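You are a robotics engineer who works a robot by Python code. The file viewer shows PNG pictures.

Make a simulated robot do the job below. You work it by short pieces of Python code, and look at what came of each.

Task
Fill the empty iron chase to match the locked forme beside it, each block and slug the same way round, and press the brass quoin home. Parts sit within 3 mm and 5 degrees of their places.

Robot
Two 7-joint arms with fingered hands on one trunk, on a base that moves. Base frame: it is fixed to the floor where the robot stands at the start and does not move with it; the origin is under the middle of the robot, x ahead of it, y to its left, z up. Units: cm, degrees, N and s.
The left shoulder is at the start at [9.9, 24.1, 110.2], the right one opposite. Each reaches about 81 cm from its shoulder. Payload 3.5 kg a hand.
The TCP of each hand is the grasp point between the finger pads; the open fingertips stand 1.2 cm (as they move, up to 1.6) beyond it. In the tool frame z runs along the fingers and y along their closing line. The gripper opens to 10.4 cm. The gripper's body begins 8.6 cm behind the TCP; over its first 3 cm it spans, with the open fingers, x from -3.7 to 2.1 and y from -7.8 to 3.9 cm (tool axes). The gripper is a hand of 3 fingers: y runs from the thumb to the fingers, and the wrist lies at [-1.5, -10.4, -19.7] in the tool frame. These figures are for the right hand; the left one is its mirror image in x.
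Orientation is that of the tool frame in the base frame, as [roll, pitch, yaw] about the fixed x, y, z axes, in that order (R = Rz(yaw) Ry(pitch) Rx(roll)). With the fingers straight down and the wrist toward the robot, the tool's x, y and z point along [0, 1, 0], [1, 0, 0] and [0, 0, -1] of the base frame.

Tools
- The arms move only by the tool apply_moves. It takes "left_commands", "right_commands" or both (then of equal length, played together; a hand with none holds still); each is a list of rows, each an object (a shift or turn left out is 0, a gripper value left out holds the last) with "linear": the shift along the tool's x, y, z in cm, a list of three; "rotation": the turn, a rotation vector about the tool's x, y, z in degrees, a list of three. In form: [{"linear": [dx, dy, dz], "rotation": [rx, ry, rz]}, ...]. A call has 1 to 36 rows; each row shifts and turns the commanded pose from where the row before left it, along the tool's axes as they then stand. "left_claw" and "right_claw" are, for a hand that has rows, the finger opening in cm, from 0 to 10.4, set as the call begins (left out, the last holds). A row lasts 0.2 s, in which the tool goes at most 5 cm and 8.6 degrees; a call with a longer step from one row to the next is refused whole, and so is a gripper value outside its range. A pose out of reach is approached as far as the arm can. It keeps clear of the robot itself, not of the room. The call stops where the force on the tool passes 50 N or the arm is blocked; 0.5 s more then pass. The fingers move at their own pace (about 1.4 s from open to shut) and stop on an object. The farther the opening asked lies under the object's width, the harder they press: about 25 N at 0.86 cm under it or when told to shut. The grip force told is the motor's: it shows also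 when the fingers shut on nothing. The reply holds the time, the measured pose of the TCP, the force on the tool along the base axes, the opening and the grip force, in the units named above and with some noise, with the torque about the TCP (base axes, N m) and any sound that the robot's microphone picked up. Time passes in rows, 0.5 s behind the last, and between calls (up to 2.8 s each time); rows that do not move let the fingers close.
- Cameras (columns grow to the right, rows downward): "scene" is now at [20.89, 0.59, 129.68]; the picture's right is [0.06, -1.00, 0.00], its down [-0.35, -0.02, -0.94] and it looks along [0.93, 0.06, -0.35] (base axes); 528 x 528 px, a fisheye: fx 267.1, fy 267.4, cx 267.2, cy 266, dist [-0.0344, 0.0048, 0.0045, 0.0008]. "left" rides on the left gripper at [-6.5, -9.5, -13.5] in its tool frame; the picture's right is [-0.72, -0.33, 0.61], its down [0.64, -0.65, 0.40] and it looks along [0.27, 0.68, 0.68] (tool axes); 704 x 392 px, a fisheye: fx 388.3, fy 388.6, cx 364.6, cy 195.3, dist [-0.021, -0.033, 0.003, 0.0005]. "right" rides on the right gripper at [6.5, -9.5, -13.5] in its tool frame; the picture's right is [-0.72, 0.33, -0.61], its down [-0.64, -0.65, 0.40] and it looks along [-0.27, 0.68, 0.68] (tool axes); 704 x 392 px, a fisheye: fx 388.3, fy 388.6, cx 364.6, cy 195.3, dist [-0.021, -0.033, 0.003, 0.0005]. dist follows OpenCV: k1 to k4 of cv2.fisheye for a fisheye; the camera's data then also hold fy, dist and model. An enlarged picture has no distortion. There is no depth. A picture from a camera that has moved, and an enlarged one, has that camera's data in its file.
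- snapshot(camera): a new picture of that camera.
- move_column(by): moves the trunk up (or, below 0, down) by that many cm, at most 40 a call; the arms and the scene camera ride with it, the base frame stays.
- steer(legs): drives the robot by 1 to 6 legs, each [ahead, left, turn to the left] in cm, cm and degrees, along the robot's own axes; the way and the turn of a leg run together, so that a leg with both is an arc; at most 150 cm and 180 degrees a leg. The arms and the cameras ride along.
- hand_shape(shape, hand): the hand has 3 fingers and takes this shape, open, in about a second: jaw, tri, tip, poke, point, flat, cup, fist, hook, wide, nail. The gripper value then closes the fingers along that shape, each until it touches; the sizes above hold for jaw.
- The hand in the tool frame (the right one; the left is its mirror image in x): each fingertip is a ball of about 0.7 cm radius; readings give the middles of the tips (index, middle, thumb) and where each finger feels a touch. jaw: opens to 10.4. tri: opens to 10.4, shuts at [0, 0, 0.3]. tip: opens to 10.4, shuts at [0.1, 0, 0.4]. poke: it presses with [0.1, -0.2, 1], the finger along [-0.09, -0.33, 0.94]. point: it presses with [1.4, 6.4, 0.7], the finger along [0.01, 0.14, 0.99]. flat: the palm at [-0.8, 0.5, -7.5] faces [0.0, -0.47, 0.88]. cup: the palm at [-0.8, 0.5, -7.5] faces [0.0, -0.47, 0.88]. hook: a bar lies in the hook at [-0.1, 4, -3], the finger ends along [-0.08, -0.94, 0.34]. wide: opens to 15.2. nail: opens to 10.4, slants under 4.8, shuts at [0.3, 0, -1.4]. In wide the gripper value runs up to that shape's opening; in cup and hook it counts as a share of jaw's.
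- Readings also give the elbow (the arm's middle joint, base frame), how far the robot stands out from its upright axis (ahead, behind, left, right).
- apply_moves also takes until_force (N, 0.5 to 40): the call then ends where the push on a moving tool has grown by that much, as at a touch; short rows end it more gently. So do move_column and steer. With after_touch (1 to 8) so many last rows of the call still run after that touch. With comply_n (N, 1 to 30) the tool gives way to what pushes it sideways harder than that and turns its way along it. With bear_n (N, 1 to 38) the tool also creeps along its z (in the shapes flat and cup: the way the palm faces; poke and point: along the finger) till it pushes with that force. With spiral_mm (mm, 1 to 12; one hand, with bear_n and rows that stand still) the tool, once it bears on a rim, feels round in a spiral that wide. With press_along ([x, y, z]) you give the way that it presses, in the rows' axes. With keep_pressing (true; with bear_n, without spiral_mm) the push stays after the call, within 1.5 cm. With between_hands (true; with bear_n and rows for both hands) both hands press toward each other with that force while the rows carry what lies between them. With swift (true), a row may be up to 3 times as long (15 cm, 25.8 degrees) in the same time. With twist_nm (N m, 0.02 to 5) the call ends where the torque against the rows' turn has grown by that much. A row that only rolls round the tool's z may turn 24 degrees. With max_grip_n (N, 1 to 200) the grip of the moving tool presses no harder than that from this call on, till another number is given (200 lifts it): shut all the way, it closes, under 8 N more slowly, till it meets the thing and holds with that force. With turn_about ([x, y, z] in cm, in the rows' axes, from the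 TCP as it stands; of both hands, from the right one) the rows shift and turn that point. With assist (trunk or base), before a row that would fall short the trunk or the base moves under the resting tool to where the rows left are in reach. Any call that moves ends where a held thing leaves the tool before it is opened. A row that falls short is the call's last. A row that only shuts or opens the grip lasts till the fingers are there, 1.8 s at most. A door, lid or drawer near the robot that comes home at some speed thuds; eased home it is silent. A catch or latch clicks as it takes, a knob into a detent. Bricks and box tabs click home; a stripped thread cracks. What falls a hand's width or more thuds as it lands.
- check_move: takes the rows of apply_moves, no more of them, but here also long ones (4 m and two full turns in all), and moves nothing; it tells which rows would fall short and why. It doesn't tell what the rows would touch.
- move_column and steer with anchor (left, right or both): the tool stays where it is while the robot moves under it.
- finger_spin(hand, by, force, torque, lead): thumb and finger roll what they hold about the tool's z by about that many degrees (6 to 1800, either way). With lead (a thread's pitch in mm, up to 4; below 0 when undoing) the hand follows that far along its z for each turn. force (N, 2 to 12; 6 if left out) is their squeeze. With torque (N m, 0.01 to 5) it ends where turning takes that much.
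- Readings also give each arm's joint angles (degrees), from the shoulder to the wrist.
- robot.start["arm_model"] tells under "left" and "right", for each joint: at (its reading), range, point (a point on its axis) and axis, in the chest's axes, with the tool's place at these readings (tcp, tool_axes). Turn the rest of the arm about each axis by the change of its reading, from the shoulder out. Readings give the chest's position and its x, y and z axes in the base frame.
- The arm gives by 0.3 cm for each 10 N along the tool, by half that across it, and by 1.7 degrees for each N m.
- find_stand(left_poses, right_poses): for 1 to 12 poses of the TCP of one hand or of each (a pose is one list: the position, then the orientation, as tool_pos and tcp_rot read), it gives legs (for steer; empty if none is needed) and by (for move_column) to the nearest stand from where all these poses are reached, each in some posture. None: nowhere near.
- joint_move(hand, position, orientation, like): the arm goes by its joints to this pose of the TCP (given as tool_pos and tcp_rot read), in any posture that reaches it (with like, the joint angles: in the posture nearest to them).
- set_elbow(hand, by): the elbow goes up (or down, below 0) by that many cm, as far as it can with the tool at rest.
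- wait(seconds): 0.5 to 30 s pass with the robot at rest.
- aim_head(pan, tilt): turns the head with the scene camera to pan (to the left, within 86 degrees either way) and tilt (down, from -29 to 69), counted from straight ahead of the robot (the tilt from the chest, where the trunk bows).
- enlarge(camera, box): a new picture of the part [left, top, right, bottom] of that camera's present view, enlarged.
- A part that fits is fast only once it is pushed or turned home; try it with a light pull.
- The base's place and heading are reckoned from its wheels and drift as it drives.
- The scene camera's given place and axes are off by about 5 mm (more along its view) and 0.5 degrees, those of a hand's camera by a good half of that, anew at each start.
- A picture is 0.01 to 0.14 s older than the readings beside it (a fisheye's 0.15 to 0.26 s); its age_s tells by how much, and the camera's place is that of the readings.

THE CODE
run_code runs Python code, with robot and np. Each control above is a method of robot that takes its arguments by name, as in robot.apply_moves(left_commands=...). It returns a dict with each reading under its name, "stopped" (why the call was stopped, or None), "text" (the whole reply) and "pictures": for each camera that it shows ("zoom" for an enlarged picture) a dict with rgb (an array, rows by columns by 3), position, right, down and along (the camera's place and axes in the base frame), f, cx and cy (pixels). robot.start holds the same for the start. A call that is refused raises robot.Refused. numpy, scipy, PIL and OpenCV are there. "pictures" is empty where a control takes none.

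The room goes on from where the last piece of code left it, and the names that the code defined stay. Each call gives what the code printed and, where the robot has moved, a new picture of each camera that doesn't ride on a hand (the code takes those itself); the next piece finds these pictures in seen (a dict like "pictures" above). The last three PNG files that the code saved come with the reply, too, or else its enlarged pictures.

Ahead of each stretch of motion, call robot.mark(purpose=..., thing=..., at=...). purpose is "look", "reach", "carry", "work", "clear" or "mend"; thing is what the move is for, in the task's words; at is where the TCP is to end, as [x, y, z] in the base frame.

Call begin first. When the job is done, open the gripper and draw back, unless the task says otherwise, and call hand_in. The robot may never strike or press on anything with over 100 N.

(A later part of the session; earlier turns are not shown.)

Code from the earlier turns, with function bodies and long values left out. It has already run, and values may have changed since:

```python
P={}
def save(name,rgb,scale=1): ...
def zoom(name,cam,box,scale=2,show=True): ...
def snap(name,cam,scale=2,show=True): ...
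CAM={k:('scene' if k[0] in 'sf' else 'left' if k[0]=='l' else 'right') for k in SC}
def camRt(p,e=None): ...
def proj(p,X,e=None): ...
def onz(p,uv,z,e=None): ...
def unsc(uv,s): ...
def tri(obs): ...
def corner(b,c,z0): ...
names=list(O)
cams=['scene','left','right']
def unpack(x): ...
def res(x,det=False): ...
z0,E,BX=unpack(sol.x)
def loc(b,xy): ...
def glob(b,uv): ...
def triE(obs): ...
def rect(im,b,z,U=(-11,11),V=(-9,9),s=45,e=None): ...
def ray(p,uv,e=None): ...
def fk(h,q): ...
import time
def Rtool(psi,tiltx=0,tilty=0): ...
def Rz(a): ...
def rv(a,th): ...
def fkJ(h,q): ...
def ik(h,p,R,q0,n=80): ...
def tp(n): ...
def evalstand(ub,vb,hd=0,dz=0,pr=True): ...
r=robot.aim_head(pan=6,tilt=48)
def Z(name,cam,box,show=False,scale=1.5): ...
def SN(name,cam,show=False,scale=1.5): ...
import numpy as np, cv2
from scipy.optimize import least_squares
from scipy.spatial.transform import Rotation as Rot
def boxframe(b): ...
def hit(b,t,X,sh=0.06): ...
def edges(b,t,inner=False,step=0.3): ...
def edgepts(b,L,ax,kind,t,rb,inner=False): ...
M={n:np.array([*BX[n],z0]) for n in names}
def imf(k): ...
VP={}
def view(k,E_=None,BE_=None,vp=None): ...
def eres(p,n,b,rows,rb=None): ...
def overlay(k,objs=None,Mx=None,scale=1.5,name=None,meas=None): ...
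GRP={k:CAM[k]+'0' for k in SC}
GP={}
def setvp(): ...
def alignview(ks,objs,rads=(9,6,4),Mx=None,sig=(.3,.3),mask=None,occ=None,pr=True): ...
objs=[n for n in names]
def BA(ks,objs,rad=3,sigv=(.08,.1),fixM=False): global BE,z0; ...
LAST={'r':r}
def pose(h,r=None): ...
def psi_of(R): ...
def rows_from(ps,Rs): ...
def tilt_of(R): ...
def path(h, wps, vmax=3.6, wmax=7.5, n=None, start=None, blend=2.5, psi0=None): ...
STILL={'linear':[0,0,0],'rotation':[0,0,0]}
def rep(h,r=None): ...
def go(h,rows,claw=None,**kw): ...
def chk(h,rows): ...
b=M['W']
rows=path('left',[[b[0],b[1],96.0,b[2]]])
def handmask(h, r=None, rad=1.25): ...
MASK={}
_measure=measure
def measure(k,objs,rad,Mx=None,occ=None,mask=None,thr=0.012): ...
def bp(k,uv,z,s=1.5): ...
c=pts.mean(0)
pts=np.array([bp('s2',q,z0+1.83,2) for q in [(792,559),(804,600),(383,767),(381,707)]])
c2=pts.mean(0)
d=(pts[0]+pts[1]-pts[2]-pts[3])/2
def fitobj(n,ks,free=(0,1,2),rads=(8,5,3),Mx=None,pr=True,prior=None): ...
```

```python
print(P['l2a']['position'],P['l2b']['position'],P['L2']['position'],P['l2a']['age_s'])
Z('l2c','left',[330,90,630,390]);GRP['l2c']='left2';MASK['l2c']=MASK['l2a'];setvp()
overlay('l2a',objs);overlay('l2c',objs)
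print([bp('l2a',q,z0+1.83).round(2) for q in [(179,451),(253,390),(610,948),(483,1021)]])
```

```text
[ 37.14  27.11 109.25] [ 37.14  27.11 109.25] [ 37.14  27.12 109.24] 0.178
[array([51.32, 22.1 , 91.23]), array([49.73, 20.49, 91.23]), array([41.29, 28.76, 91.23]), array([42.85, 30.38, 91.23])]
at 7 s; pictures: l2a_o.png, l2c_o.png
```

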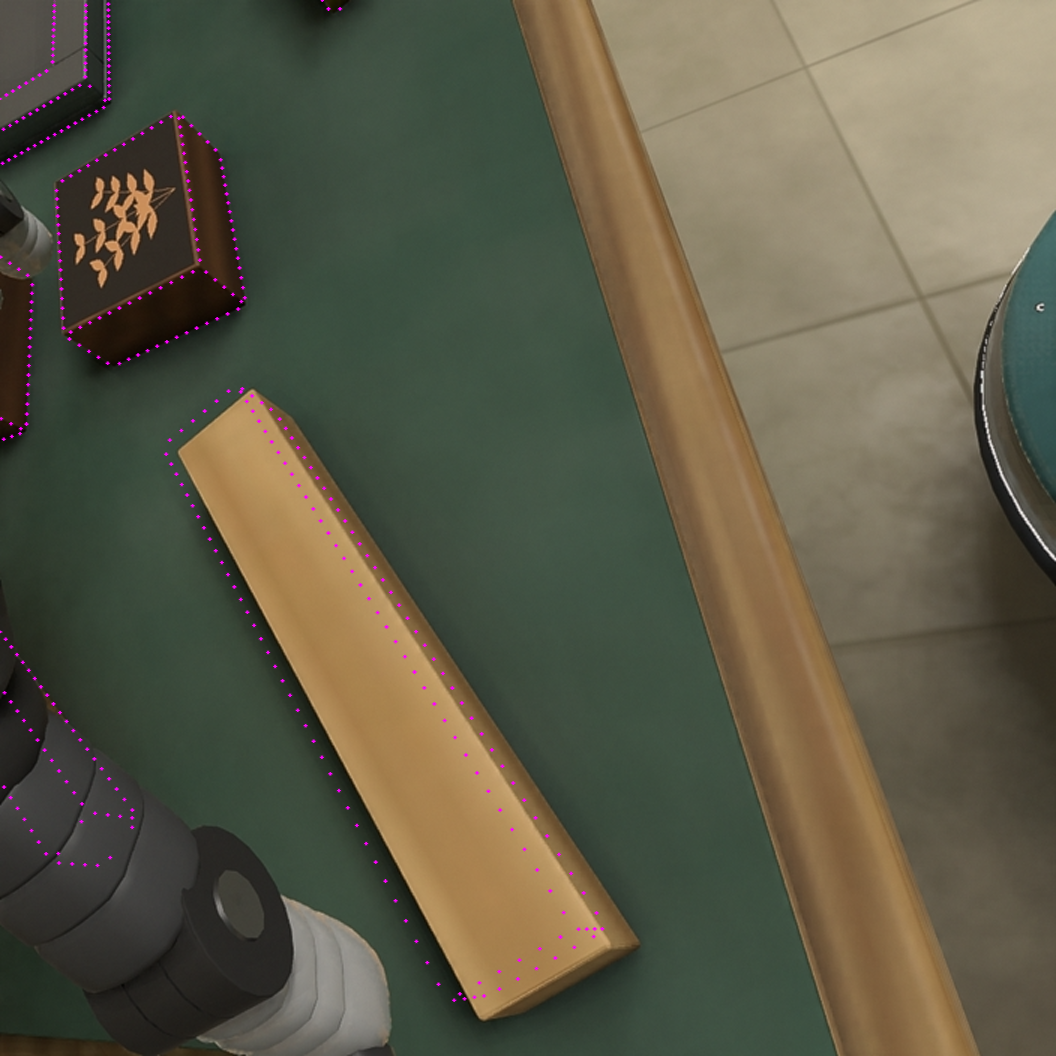

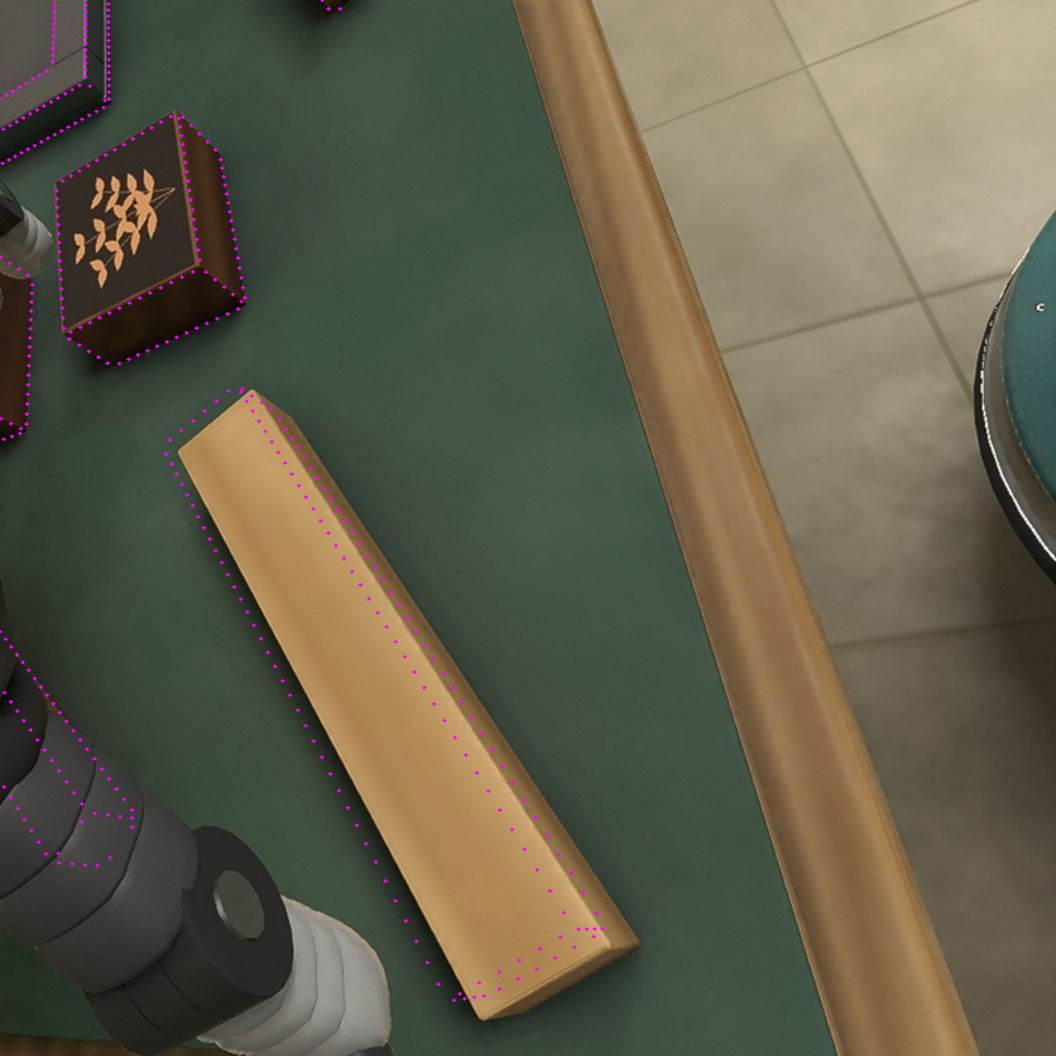

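```python
Z('s2b','scene',[60,210,200,350]);GRP['s2b']='scene2';MASK['s2b']=MASK['s2'];setvp()
print(np.abs(P['s2b']['rgb'].astype(float)-P['s2']['rgb']).mean())
Z('r2a','right',[0,60,120,180]);GRP['r2a']='right1';setvp()
print(P['r2a']['position'],P['r1a']['position'])
overlay('s2b',objs,scale=2);overlay('r2a',objs)
```

```text
0.8316223312672176
[ 45.31  -6.44 133.03] [ 45.32  -6.44 133.03]
at 7 s; pictures: s2b_o.png, r2a_o.png
```

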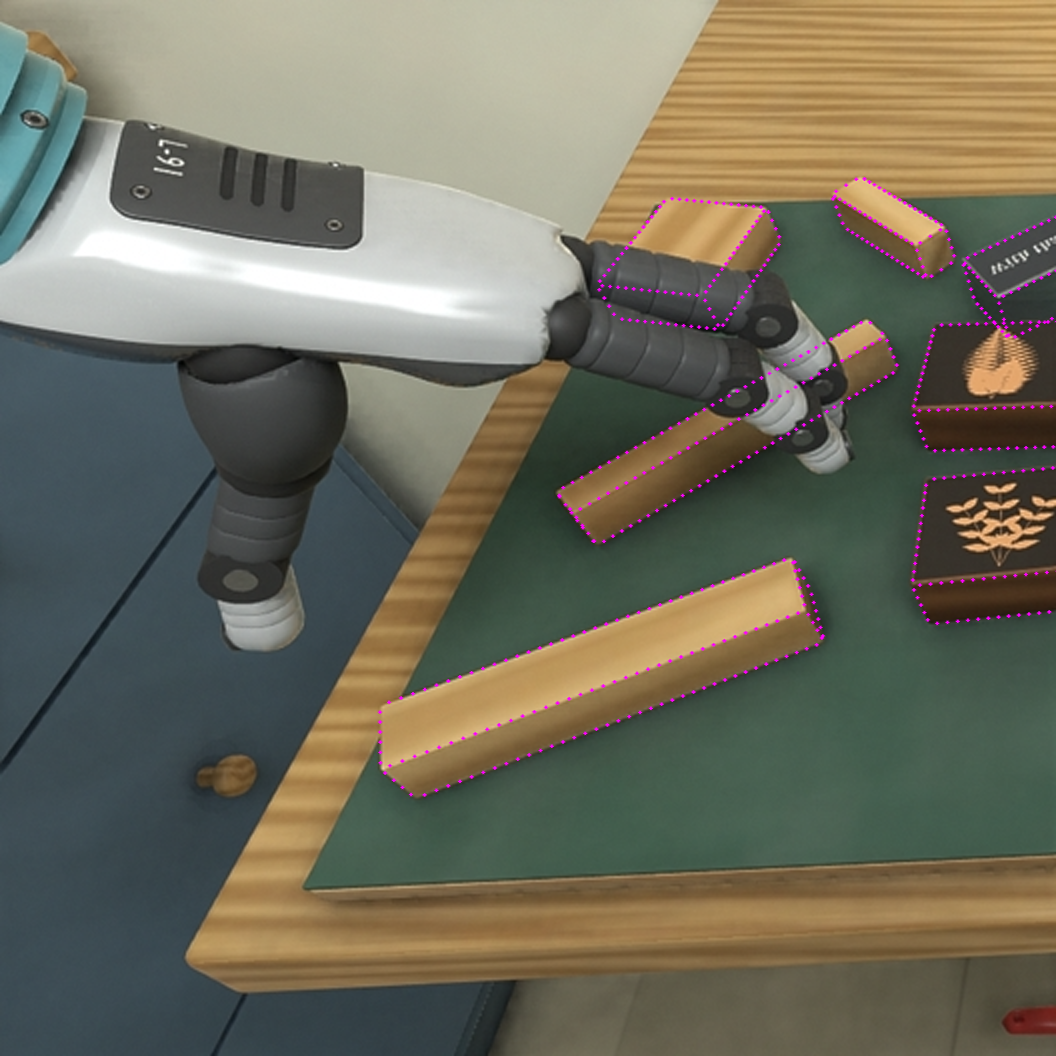

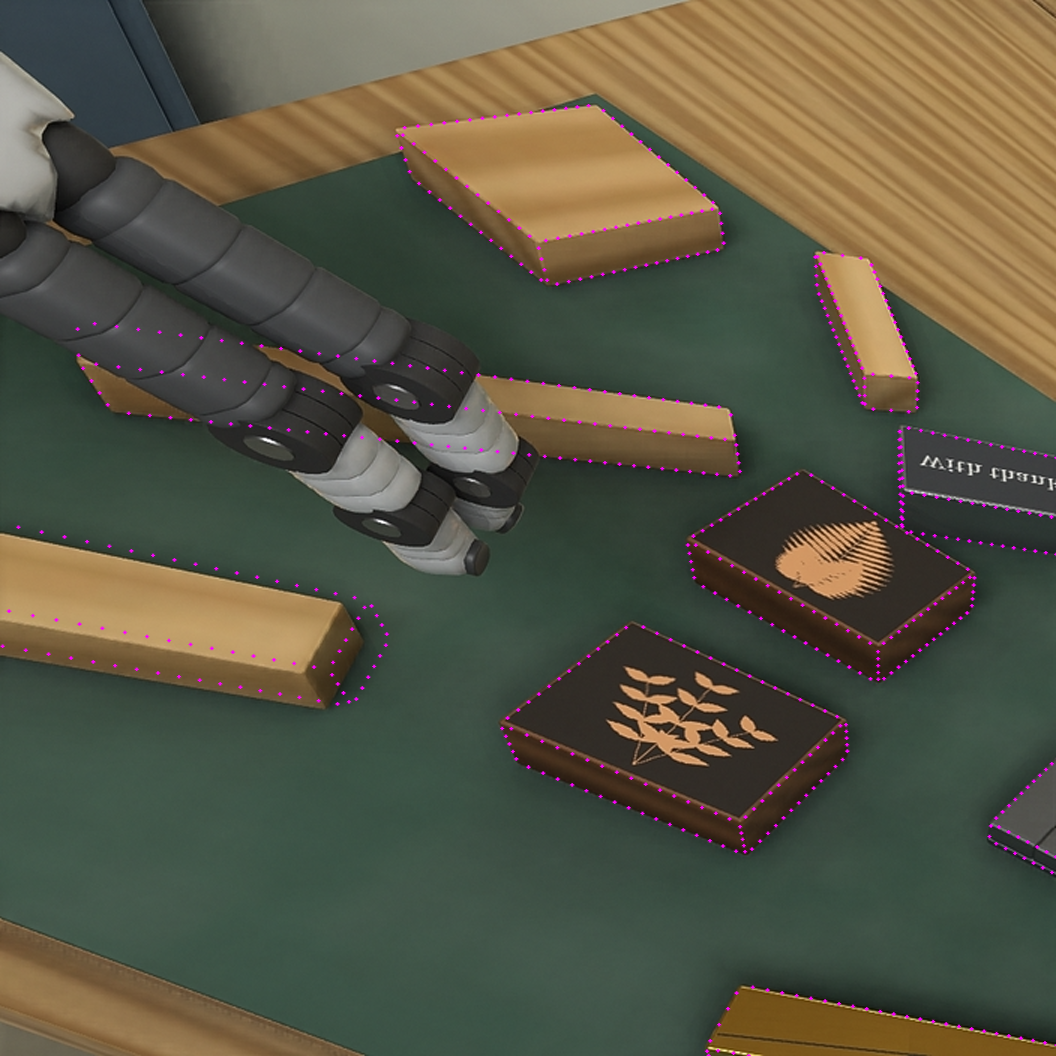

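```python
LAST['r']=robot.wait(seconds=0.5);rep('left')
Z('s3','scene',[60,210,200,350]);GRP['s3']='scene2';MASK['s3']=MASK['s2']
Z('l3a','left',[330,90,630,390]);GRP['l3a']='left2';MASK['l3a']=MASK['l2a'];setvp()
M['W'][:3]=[46.3,25.43,-44.4]
overlay('s3',objs,scale=2);overlay('l3a',objs)
print(P['l3a']['position'],P['s3']['position'])
```

```text
left t 7.3 stop None pos [48.41 25.14 95.83] psi -44.6 tilt [0.2 0.2] F [-1.1, 0.2, -0.2] T [-0.03, 0.0, -0.03] open 13.04 grip 0.0 
  tips [[-0.53, 7.05, -0.43], [1.09, 7.16, -0.4], [0.02, -7.28, -0.66]] q [93.3, 87.1, -68.4, 133.5, 104.3, -62.9, -10.3]
  | left_mean force: [0.47, 0.1, -0.37]
  | right_mean force: [-0.27, -0.15, 0.05]
[ 37.14  27.1  109.26] [ 33.8   -4.16 125.58]
at 7 s; pictures: scene, s3_o.png, l3a_o.png
```

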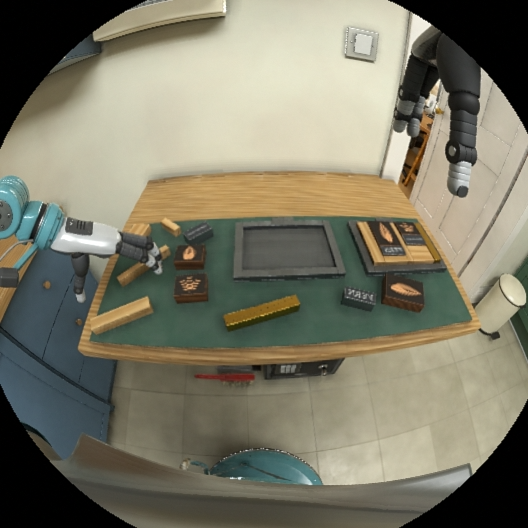

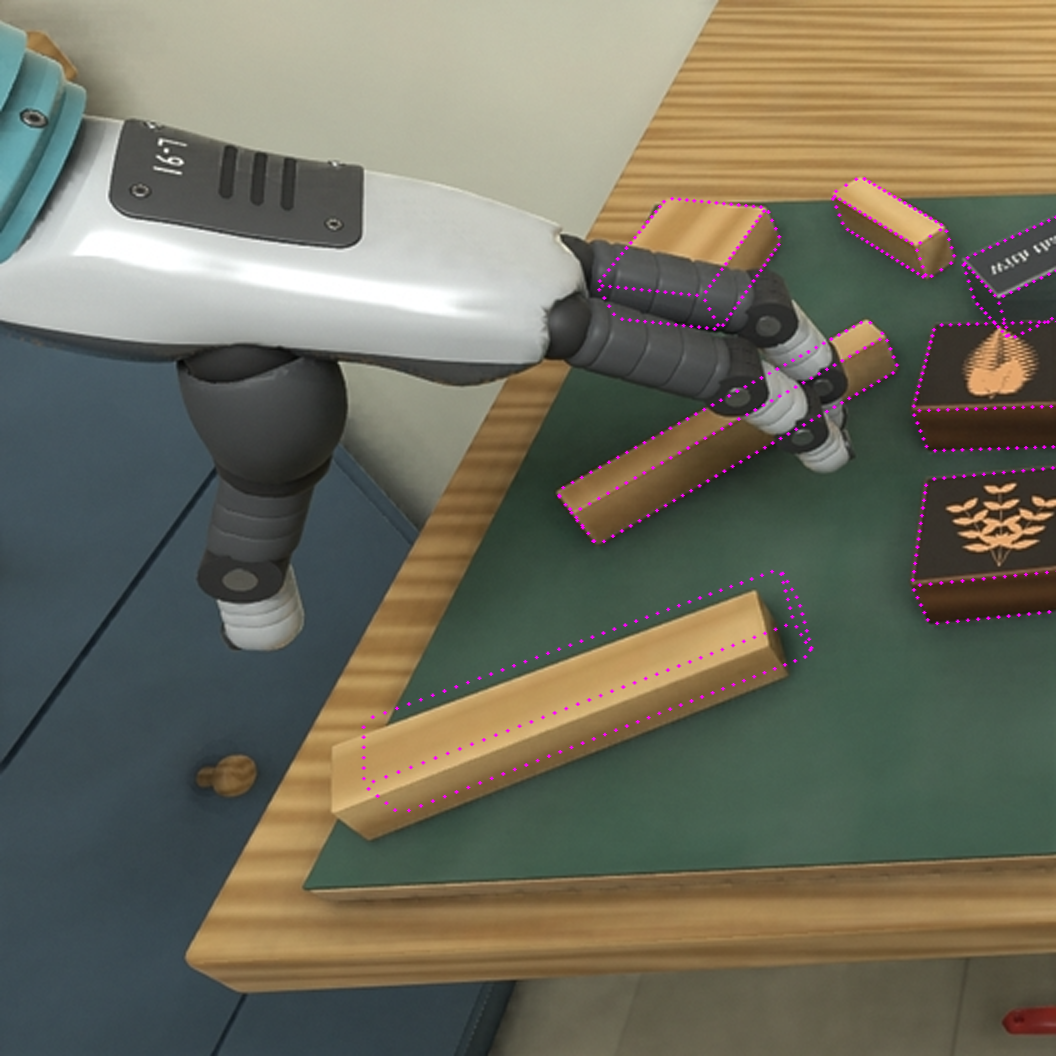

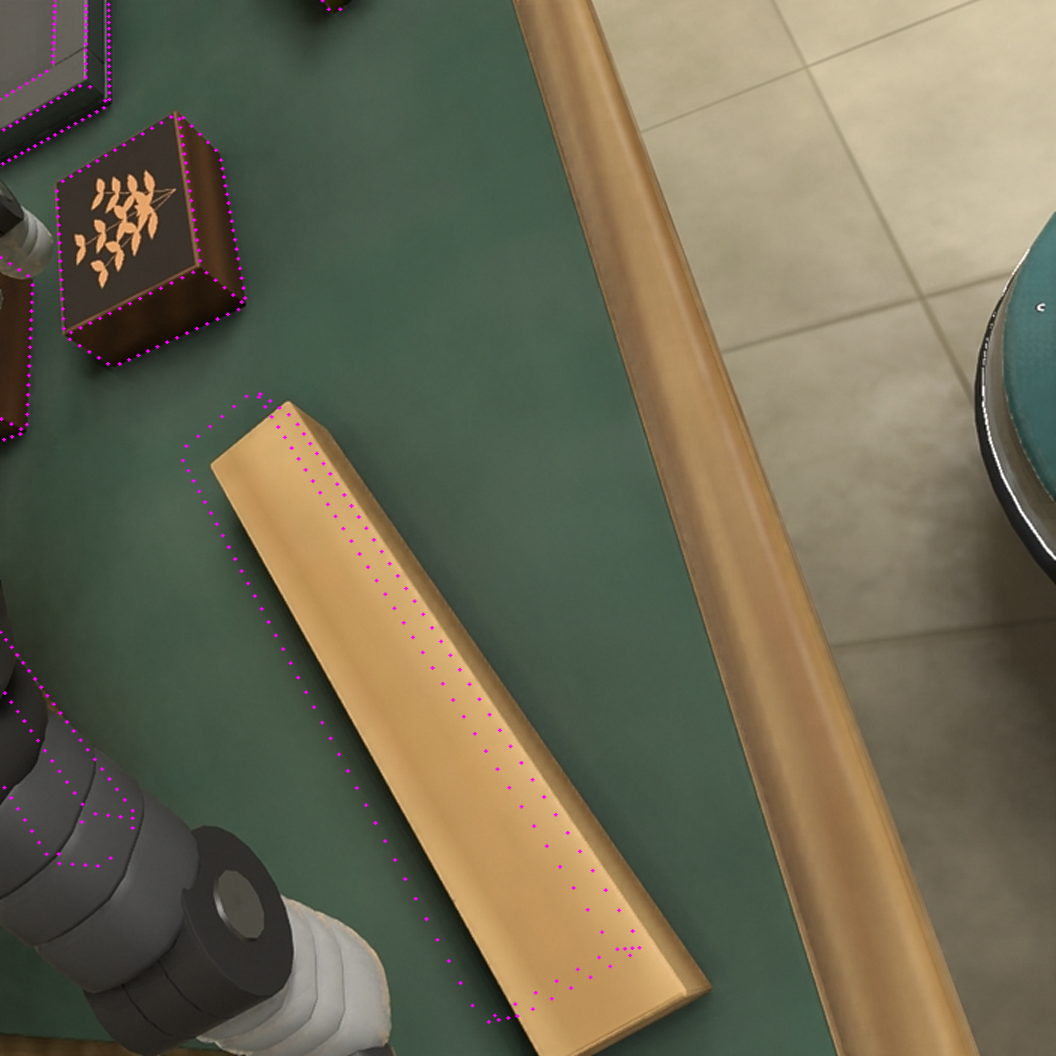

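```python
pts=np.array([bp('l3a',q,z0+1.83) for q in [(211,466),(289,402),(686,995)]]);c=(pts[0]+pts[2])/2;d=pts[1]-pts[2]
M['W'][:3]=[c[0],c[1],np.degrees(np.arctan2(d[1],d[0]))];print(M['W'])
fitobj('W',['l3a']);fitobj('W',['s3'])
Z('r3a','right',[0,60,120,180]);GRP['r3a']='right1';setvp();fitobj('W',['r3a']);fitobj('W',['l3a','s3'])
for k in ('l2b',):pass
t0=time.time()
old=[k for k in GRP if GRP[k][-1] in '01' and k not in('r2a','r3a')]
oo={k:[n for n in objs if n!='W'] for k in old};oo.update({'l3a':objs,'l2b':[n for n in objs if n!='W'],'s3':objs})
BA(list(oo),oo,3)
for c in cams: print(c,E[c].round(2))
for g in GP: print(g,GP[g].round(2))
for n in names: print(n,M[n].round(2))
```

```text
[ 45.32553958  25.64974969 -44.34115231  11.86942445   2.33661152   1.84861496  89.39517025]
W ['l3a'] [ 45.34  25.63 -44.24  11.87   2.34   1.85  89.4 ] 136 0.14
W ['s3'] [ 45.36  25.65 -44.25  11.87   2.34   1.85  89.4 ] 144 0.12
W ['r3a'] [ 45.33  25.64 -44.21  11.87   2.34   1.85  89.4 ] 56 0.13
W ['l3a', 's3'] [ 45.34  25.63 -44.24  11.87   2.34   1.85  89.4 ] 277 0.2
z0 89.1 +- 0.21 BE [-0.05  0.08  0.12] cost 573 14528
scene [-0.01 -0.2  -0.14  0.25 -0.26  0.33]
left [ 0.03  0.13  0.49  0.17 -0.13 -0.07]
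right [ 0.22 -0.09 -0.    0.22  0.12 -0.02]
left0 [-0.04  0.01 -0.04  0.07 -0.1   0.01]
left1 [ 0.01  0.04  0.04  0.07  0.05 -0.04]
right0 [ 0.04 -0.02 -0.01 -0.02  0.02 -0.05]
right1 [-0.01  0.01  0.01  0.06 -0.    0.04]
scene0 [ 0.01  0.04  0.02  0.06 -0.02  0.  ]
scene1 [-0.01 -0.05 -0.01 -0.05  0.   -0.03]
left2 [ 0.03 -0.03  0.03 -0.11  0.02  0.02]
scene2 [ 0.    0.01 -0.01 -0.   -0.    0.05]
W [ 45.54  25.79 -44.29  11.93   2.35   1.86  89.1 ]
N [ 57.01  28.18 -26.17  11.91   1.34   1.85  89.1 ]
Q [ 64.14  35.61 -79.95   4.43   5.53   1.83  89.1 ]
S [  68.67   29.04 -109.46    5.5     1.54    1.83   89.1 ]
T [ 68.    21.45 -32.45   5.5    2.93   2.22  89.1 ]
D [ 61.77  19.86 -69.34   5.49   4.44   2.21  89.1 ]
G [ 55.25  16.06 -64.78   5.47   4.41   2.26  89.1 ]
K [ 54.58   3.05 -52.7   11.92   1.95   2.07  89.1 ]
F [ 61.83 -11.63 -90.6    5.51   2.31   2.26  89.1 ]
B [ 65.59 -20.06 -90.33   7.9    5.51   2.26  89.1 ]
C [ 70.31   3.31 -69.18  20.07  14.99   1.34  89.1 ]
Ci [ 70.19   3.29 -69.23  17.06  11.97   1.42  89.1 ]
R [ 79.04 -19.61 -69.06  20.17  15.     1.31  89.1 ]
at 7 s; pictures: 046_zoom.png
```

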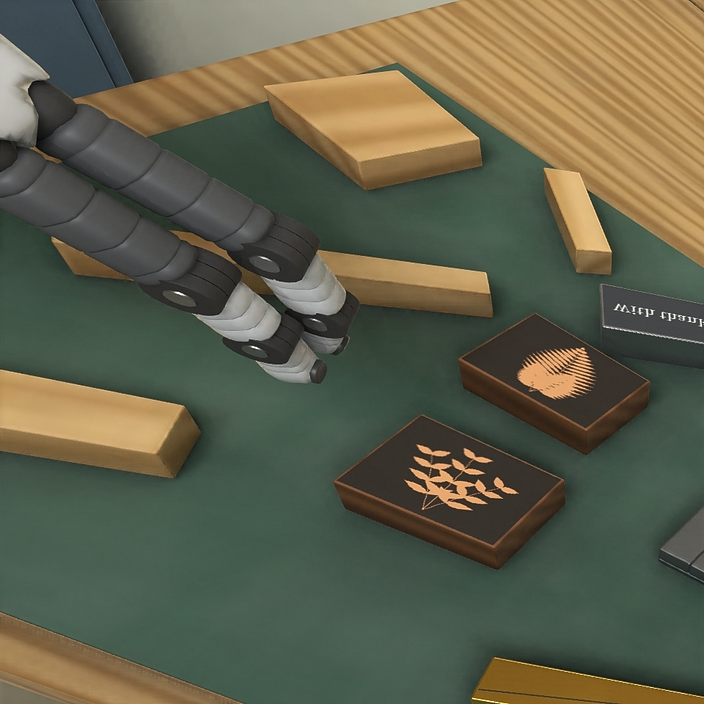

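```python
def tips(h,r=None):
    r=r or LAST['r'];p,R=pose(h,r);return p+np.array(r[h+'_fingertips'])@R.T
def boxaround(cam,X,half):
    p=robot.snapshot(camera=cam)['pictures'][cam];uv=proj(p,X,E[cam]).mean(0);H,W_=p['rgb'].shape[:2]
    half=min(half,H//2-1);cx=np.clip(uv[0],half,W_-half-1);cy=np.clip(uv[1],half,H-half-1);return [cx-half,cy-half,cx+half,cy+half]
def drawtips(k,T,im=None,scale=1):
    p=view(k)
    if im is None: im=cv2.resize(np.asarray(P[k]['rgb']).astype(np.uint8),None,fx=scale,fy=scale,interpolation=cv2.INTER_CUBIC)
    for t in T:
        d=t-p['position'];d/=np.linalg.norm(d);a=np.cross(d,[0,0,1]);a/=np.linalg.norm(a);b=np.cross(d,a);s=np.linspace(0,2*np.pi,40)[:,None]
        for q in (proj(p,np.vstack([t+0.7*(np.cos(s)*a+np.sin(s)*b),t]))+.5)*scale-.5:
            if np.abs(q).max()<5000: cv2.circle(im,(int(round(q[0]*16)),int(round(q[1]*16))),16,(255,0,0),-1,cv2.LINE_AA,4)
    return im
T=tips('left');ims=[]
for nm,cam,g,X,half in [('t1','scene','scene2',T[:2],25),('t2','scene','scene2',T[2:],25),('t3','right','right1',T[:2],35),('t4','left','left2',T[:2],60)]:
    Z(nm,cam,boxaround(cam,X,half));VP[nm]=GP[g];ims.append(cv2.resize(drawtips(nm,T),(600,600)))
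save('tips',np.vstack([np.hstack(ims[:2]),np.hstack(ims[2:])]))
def triV(obs):
    A=np.zeros((3,3));b=np.zeros(3)
    for k,uv,s in obs:
        t,d=ray(view(k),unsc(uv,s));Mm=np.eye(3)-np.outer(d,d);A+=Mm;b+=Mm@t
    return np.linalg.solve(A,b)
p,R=pose('left')
for a,b in [((738,398),(268,447)),((803,438),(383,522)),((768,326),(397,393))]: print(((triV([('s3',a,2),('r3a',b,1.5)])-p)@R).round(2))
```

```text
[-1.83  5.86 -4.36]
[-1.39  6.8  -1.83]
[ 0.18  7.11 -4.76]
at 7 s; pictures: tips.png
```

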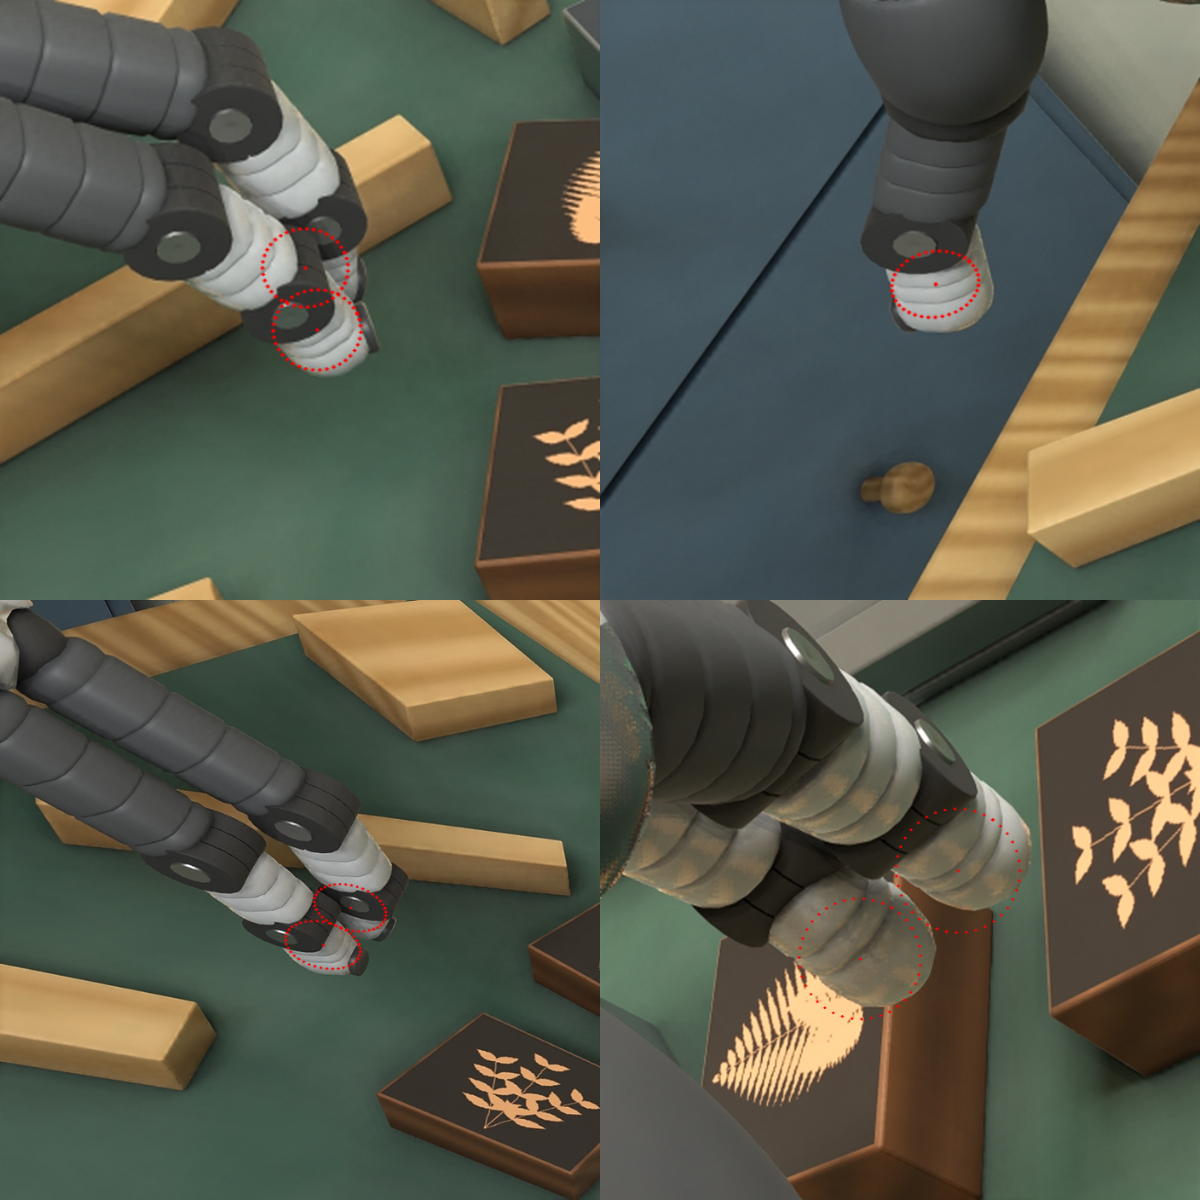

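```python
b=M['W'];R=Rtool(b[2]);t=np.array([b[0],b[1],90.33])-0.1*R[:,0]
rows=path('left',[[t[0],t[1],92.6,b[2],-0.4,0],[*t,b[2],-0.4,0]],vmax=1.6,blend=1.5);chk('left',rows)
robot.mark(purpose='reach',thing='wide wooden furniture',at=[float(v) for v in t])
go('left',rows);print(t)
cnt=[3]
def shots(h,X,half=None,scene=True,other=False,shalf=55):
    cnt[0]+=1;i=cnt[0];ks=[];mk=handmask(h)
    for cam in [h]+(['scene'] if scene else [])+([other] if other else []):
        k=cam[0]+str(i);Z(k,cam,boxaround(cam,X,(half or 190) if cam==h else shalf));GRP[k]=cam+str(i);MASK[k]=mk;ks.append(k)
        GP[GRP[k]]=GP.get(LASTG.get(cam),np.zeros(6)).copy() if cam!=h else np.zeros(6);LASTG[cam]=GRP[k]
    setvp();return ks
LASTG={'scene':'scene2','right':'right1'}
ks=shots('left',np.array([b[0],b[1],90.5]));print(ks)
for k in ks: save(k,drawtips(k,tips('left'),scale=1.5 if k[0]!='s' else 2))
```

```text
7 every row is in reach
left fingertips at the last pose, as now bent (base frame): [[49.9, 20.3, 90.9], [51.2, 21.4, 90.8], [40.2, 30.7, 90.9]]
left t 8.9 stop None pos [45.42 25.68 90.32] psi -44.5 tilt [-0.2  0. ] F [-0.6, -0.7, -0.2] T [0.02, 0.01, 0.0] open 13.04 grip 0.0 
  tips [[-0.53, 7.05, -0.43], [1.09, 7.16, -0.4], [0.02, -7.28, -0.66]] q [86.0, 96.1, -73.7, 139.2, 100.6, -52.2, -16.5]
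  | left joints allow a turn about the tool's z of: [200.0, -10.0]
[45.46974209 25.71843456 90.33      ]
['l4', 's4']
at 9 s; pictures: scene, l4.png, s4.png
```

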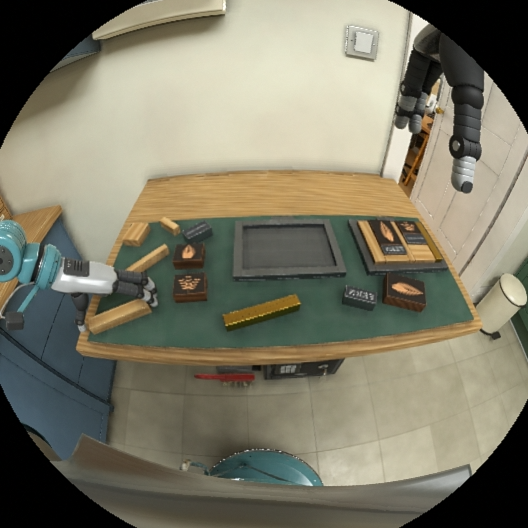

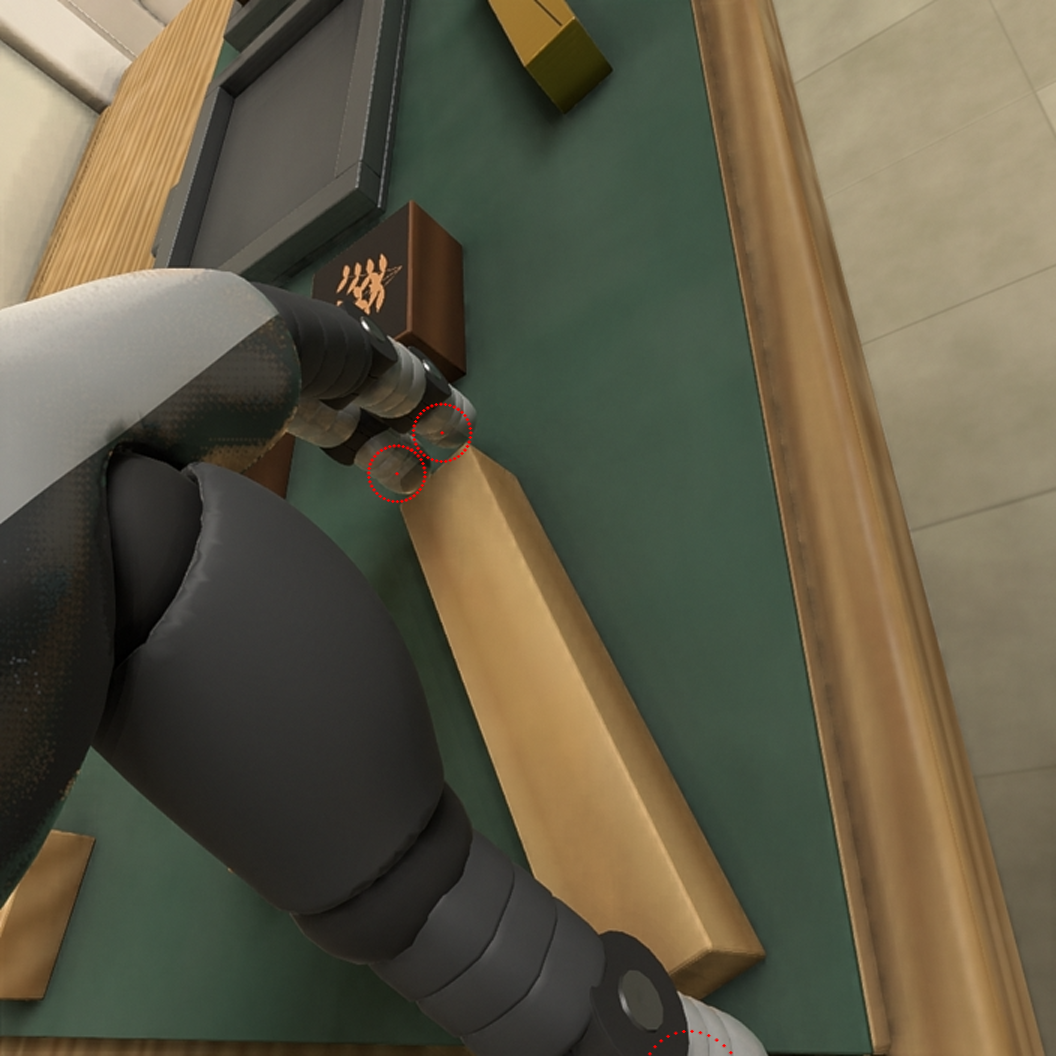

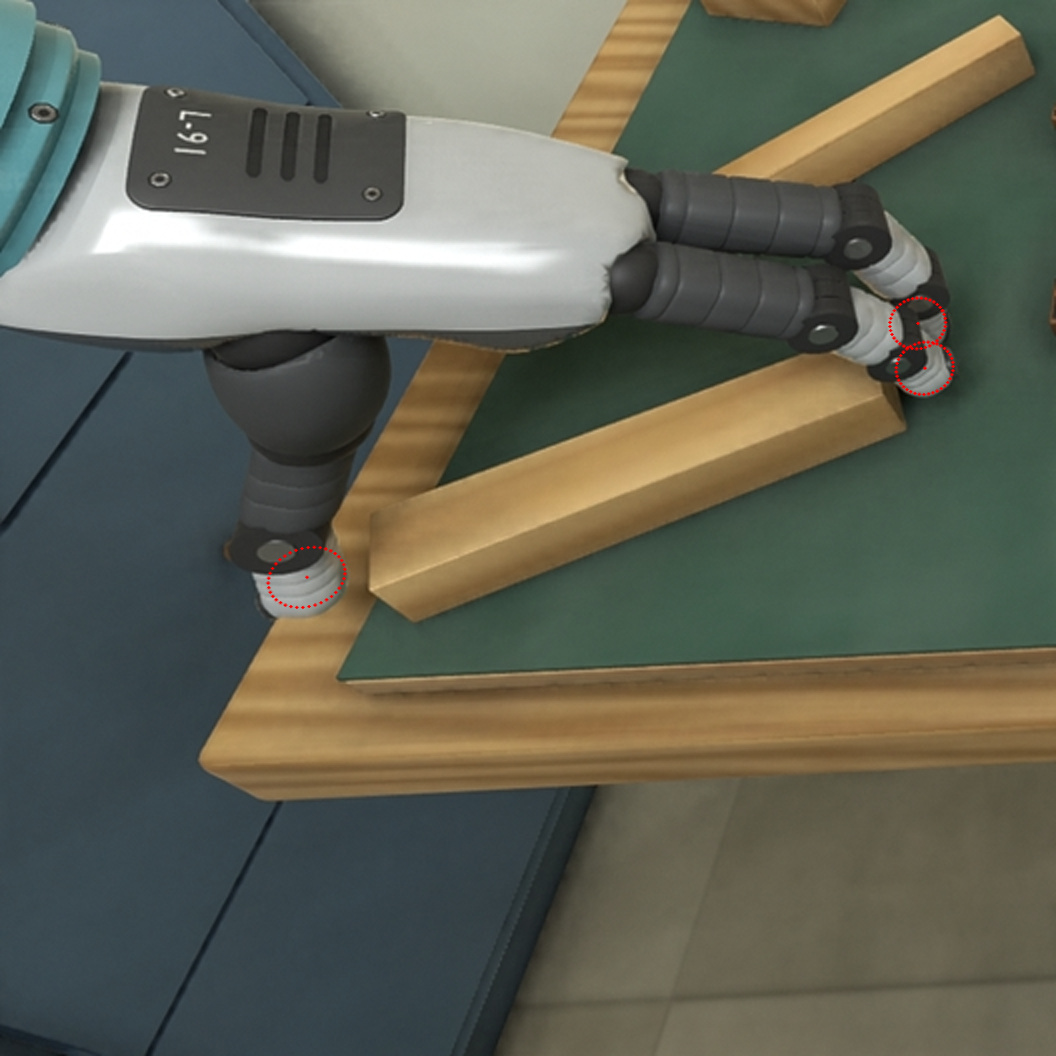

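```python
print(LAST['r']['chest position'],LAST['r']['chest axes'],P['s4']['position'])
alignview(['l4'],objs,rads=(10,6,3));alignview(['s4'],objs,rads=(6,4,3))
def toolvis(h,k,r=None):
    # tool pose in the measured (vision) frame, from the aligned hand view
    p,R=pose(h,r);R0,t0=camRt(P[k],E[CAM[k]]);R1,t1=camRt(view(k));D=R1.T@R0
    return t1+D@(p-t0),D@R
def intool(h,k,b,r=None):
    p,R=toolvis(h,k,r);c,Rb,hs=boxframe(b);top=c+Rb[:,2]*hs[2]
    return ((top-p)@R).round(2),(R.T@Rb[:,0]).round(3),(R.T@Rb[:,2]).round(3)
p,R=toolvis('left','l4');print(p.round(2),psi_of(R).round(2),tilt_of(R).round(2));print(intool('left','l4',M['W']))
overlay('l4',objs)
T=p+np.array(LAST['r']['left_fingertips'])@R.T;ims=[]
for nm,cam,g,X,half in [('t1','scene','scene4',T[:2],25),('t2','scene','scene4',T[2:],25),('t3','right','right1',T[:2],35),('t4','left','left4',T[:2],60)]:
    Z(nm,cam,boxaround(cam,X,half));VP[nm]=GP[g];ims.append(cv2.resize(drawtips(nm,T),(600,600)))
save('tips',np.vstack([np.hstack(ims[:2]),np.hstack(ims[2:])]))
```

```text
[23.04, -7.31, 110.39] [[0.9541, 0.1988, -0.224], [-0.204, 0.979, 0.0], [0.2193, 0.0457, 0.9746]] [ 34.02  -4.11 125.08]
left4 [-0.07  0.   -0.02  0.13  0.05  0.03] 522 0.26
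scene4 [ 0.04 -0.02 -0.02  0.01  0.02  0.05] 220 0.11
[45.46 25.75 90.37] -44.38 [-0.14  0.05]
(array([ 0.09,  0.03, -0.58]), array([0.002, 1.   , 0.003]), array([ 0.001,  0.003, -1.   ]))
at 9 s; pictures: l4_o.png, tips.png
```

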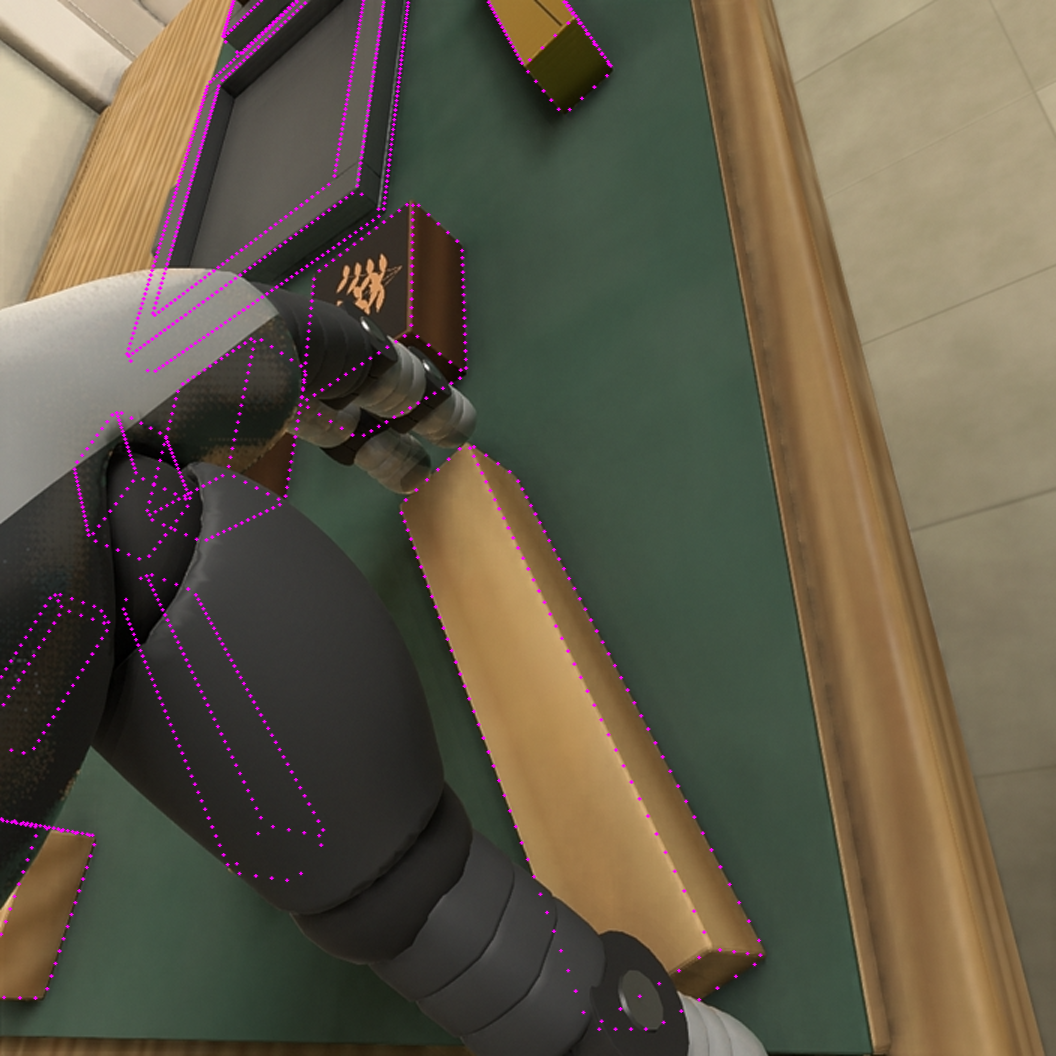

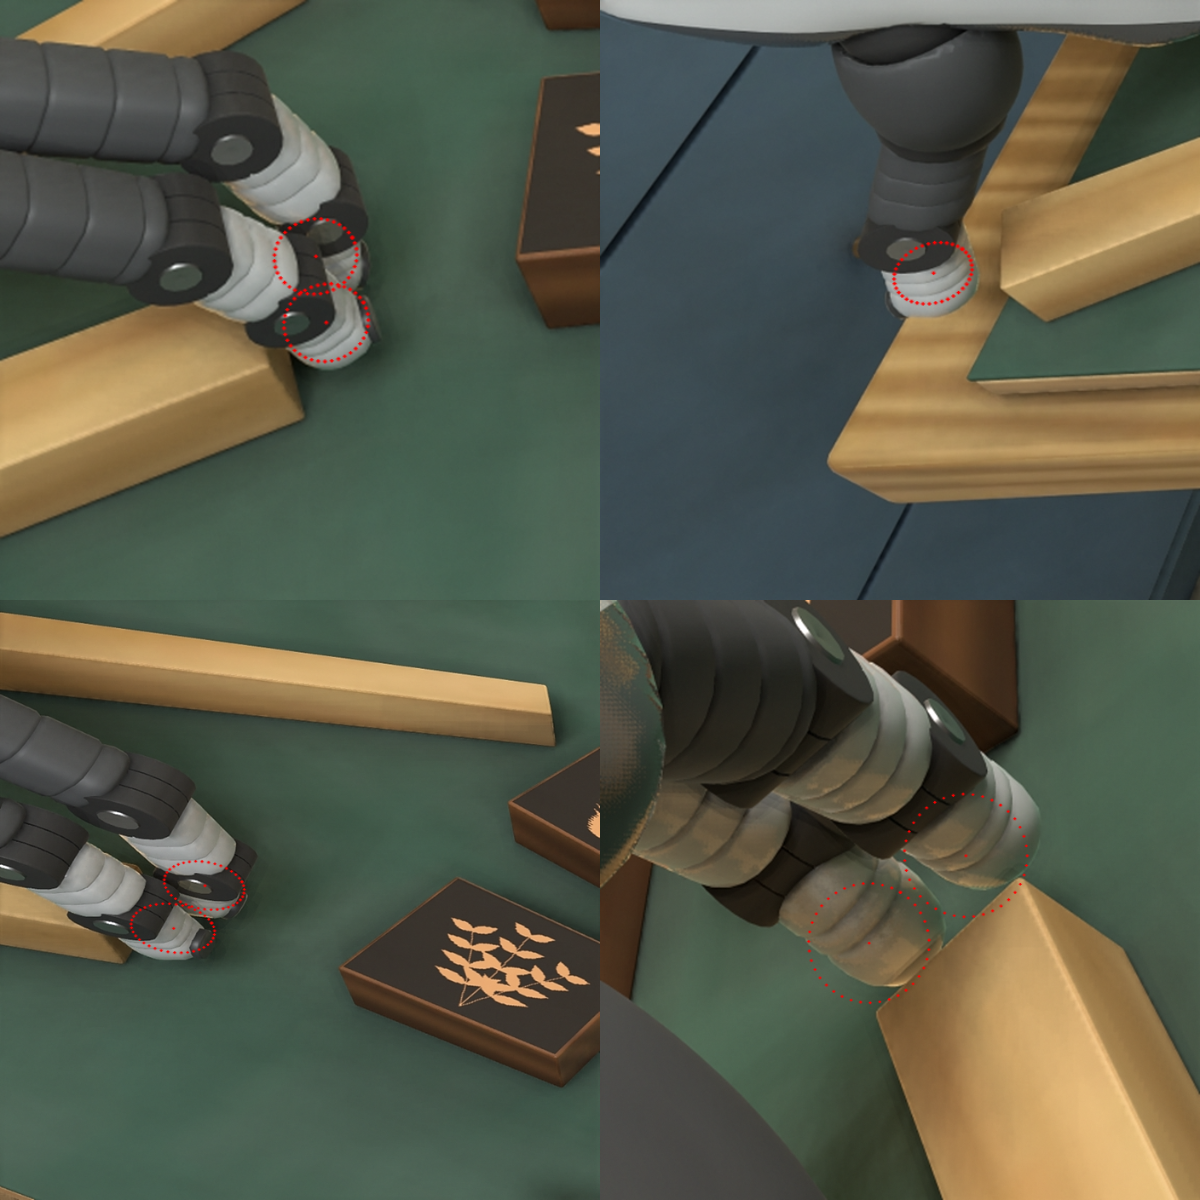

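```python
go('left',[STILL],claw=10.8,max_grip_n=12)
ks=shots('left',np.array([b[0],b[1],90.5]));print(ks)
alignview([ks[0]],[n for n in objs if n!='W'],rads=(8,5,3));alignview([ks[1]],[n for n in objs if n!='W'],rads=(6,4,3))
H={'W':np.r_[M['W'],0,0]};MM=dict(M);MM['W']=H['W'];fitobj('W',ks,free=(0,1,2,6,7,8),Mx=MM)
print(intool('left',ks[0],MM['W']))
for k in ks: save(k,drawtips(k,tips('left'),scale=1.5 if k[0]!='s' else 2))
```

```text
left t 10.0 stop None pos [45.44 25.67 90.32] psi -44.5 tilt [-0.2  0. ] F [0.1, 0.0, -0.3] T [-0.04, -0.01, 0.01] open 12.21 grip 11.9 
  tips [[-0.6, 6.58, -0.18], [1.1, 6.55, -0.16], [0.02, -6.45, -0.24]] q [86.0, 96.0, -73.7, 139.1, 100.6, -52.2, -16.4]
  | left_mean force: [-0.04, 0.17, 0.23]
  | left_touch: [[-0.66, 6.03, -0.74], [1.09, 6.0, -0.04], [-0.01, -5.87, -0.74]]
  | right_mean force: [0.03, -0.04, 0.27]
  | left joints allow a turn about the tool's z of: [200.0, -10.0]
['l5', 's5']
left5 [0.05 0.1  0.01 0.17 0.02 0.08] 382 0.26
scene5 [ 0.02  0.   -0.1   0.02 -0.02 -0.01] 95 0.08
W ['l5', 's5'] [ 45.55  25.78 -44.51  11.93   2.35   1.86  89.13   0.86  -0.36] 225 0.1
(array([ 0.08,  0.12, -0.76]), array([-0.003,  1.   , -0.004]), array([-0.015, -0.004, -1.   ]))
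at 10 s; pictures: scene, l5.png, s5.png
```

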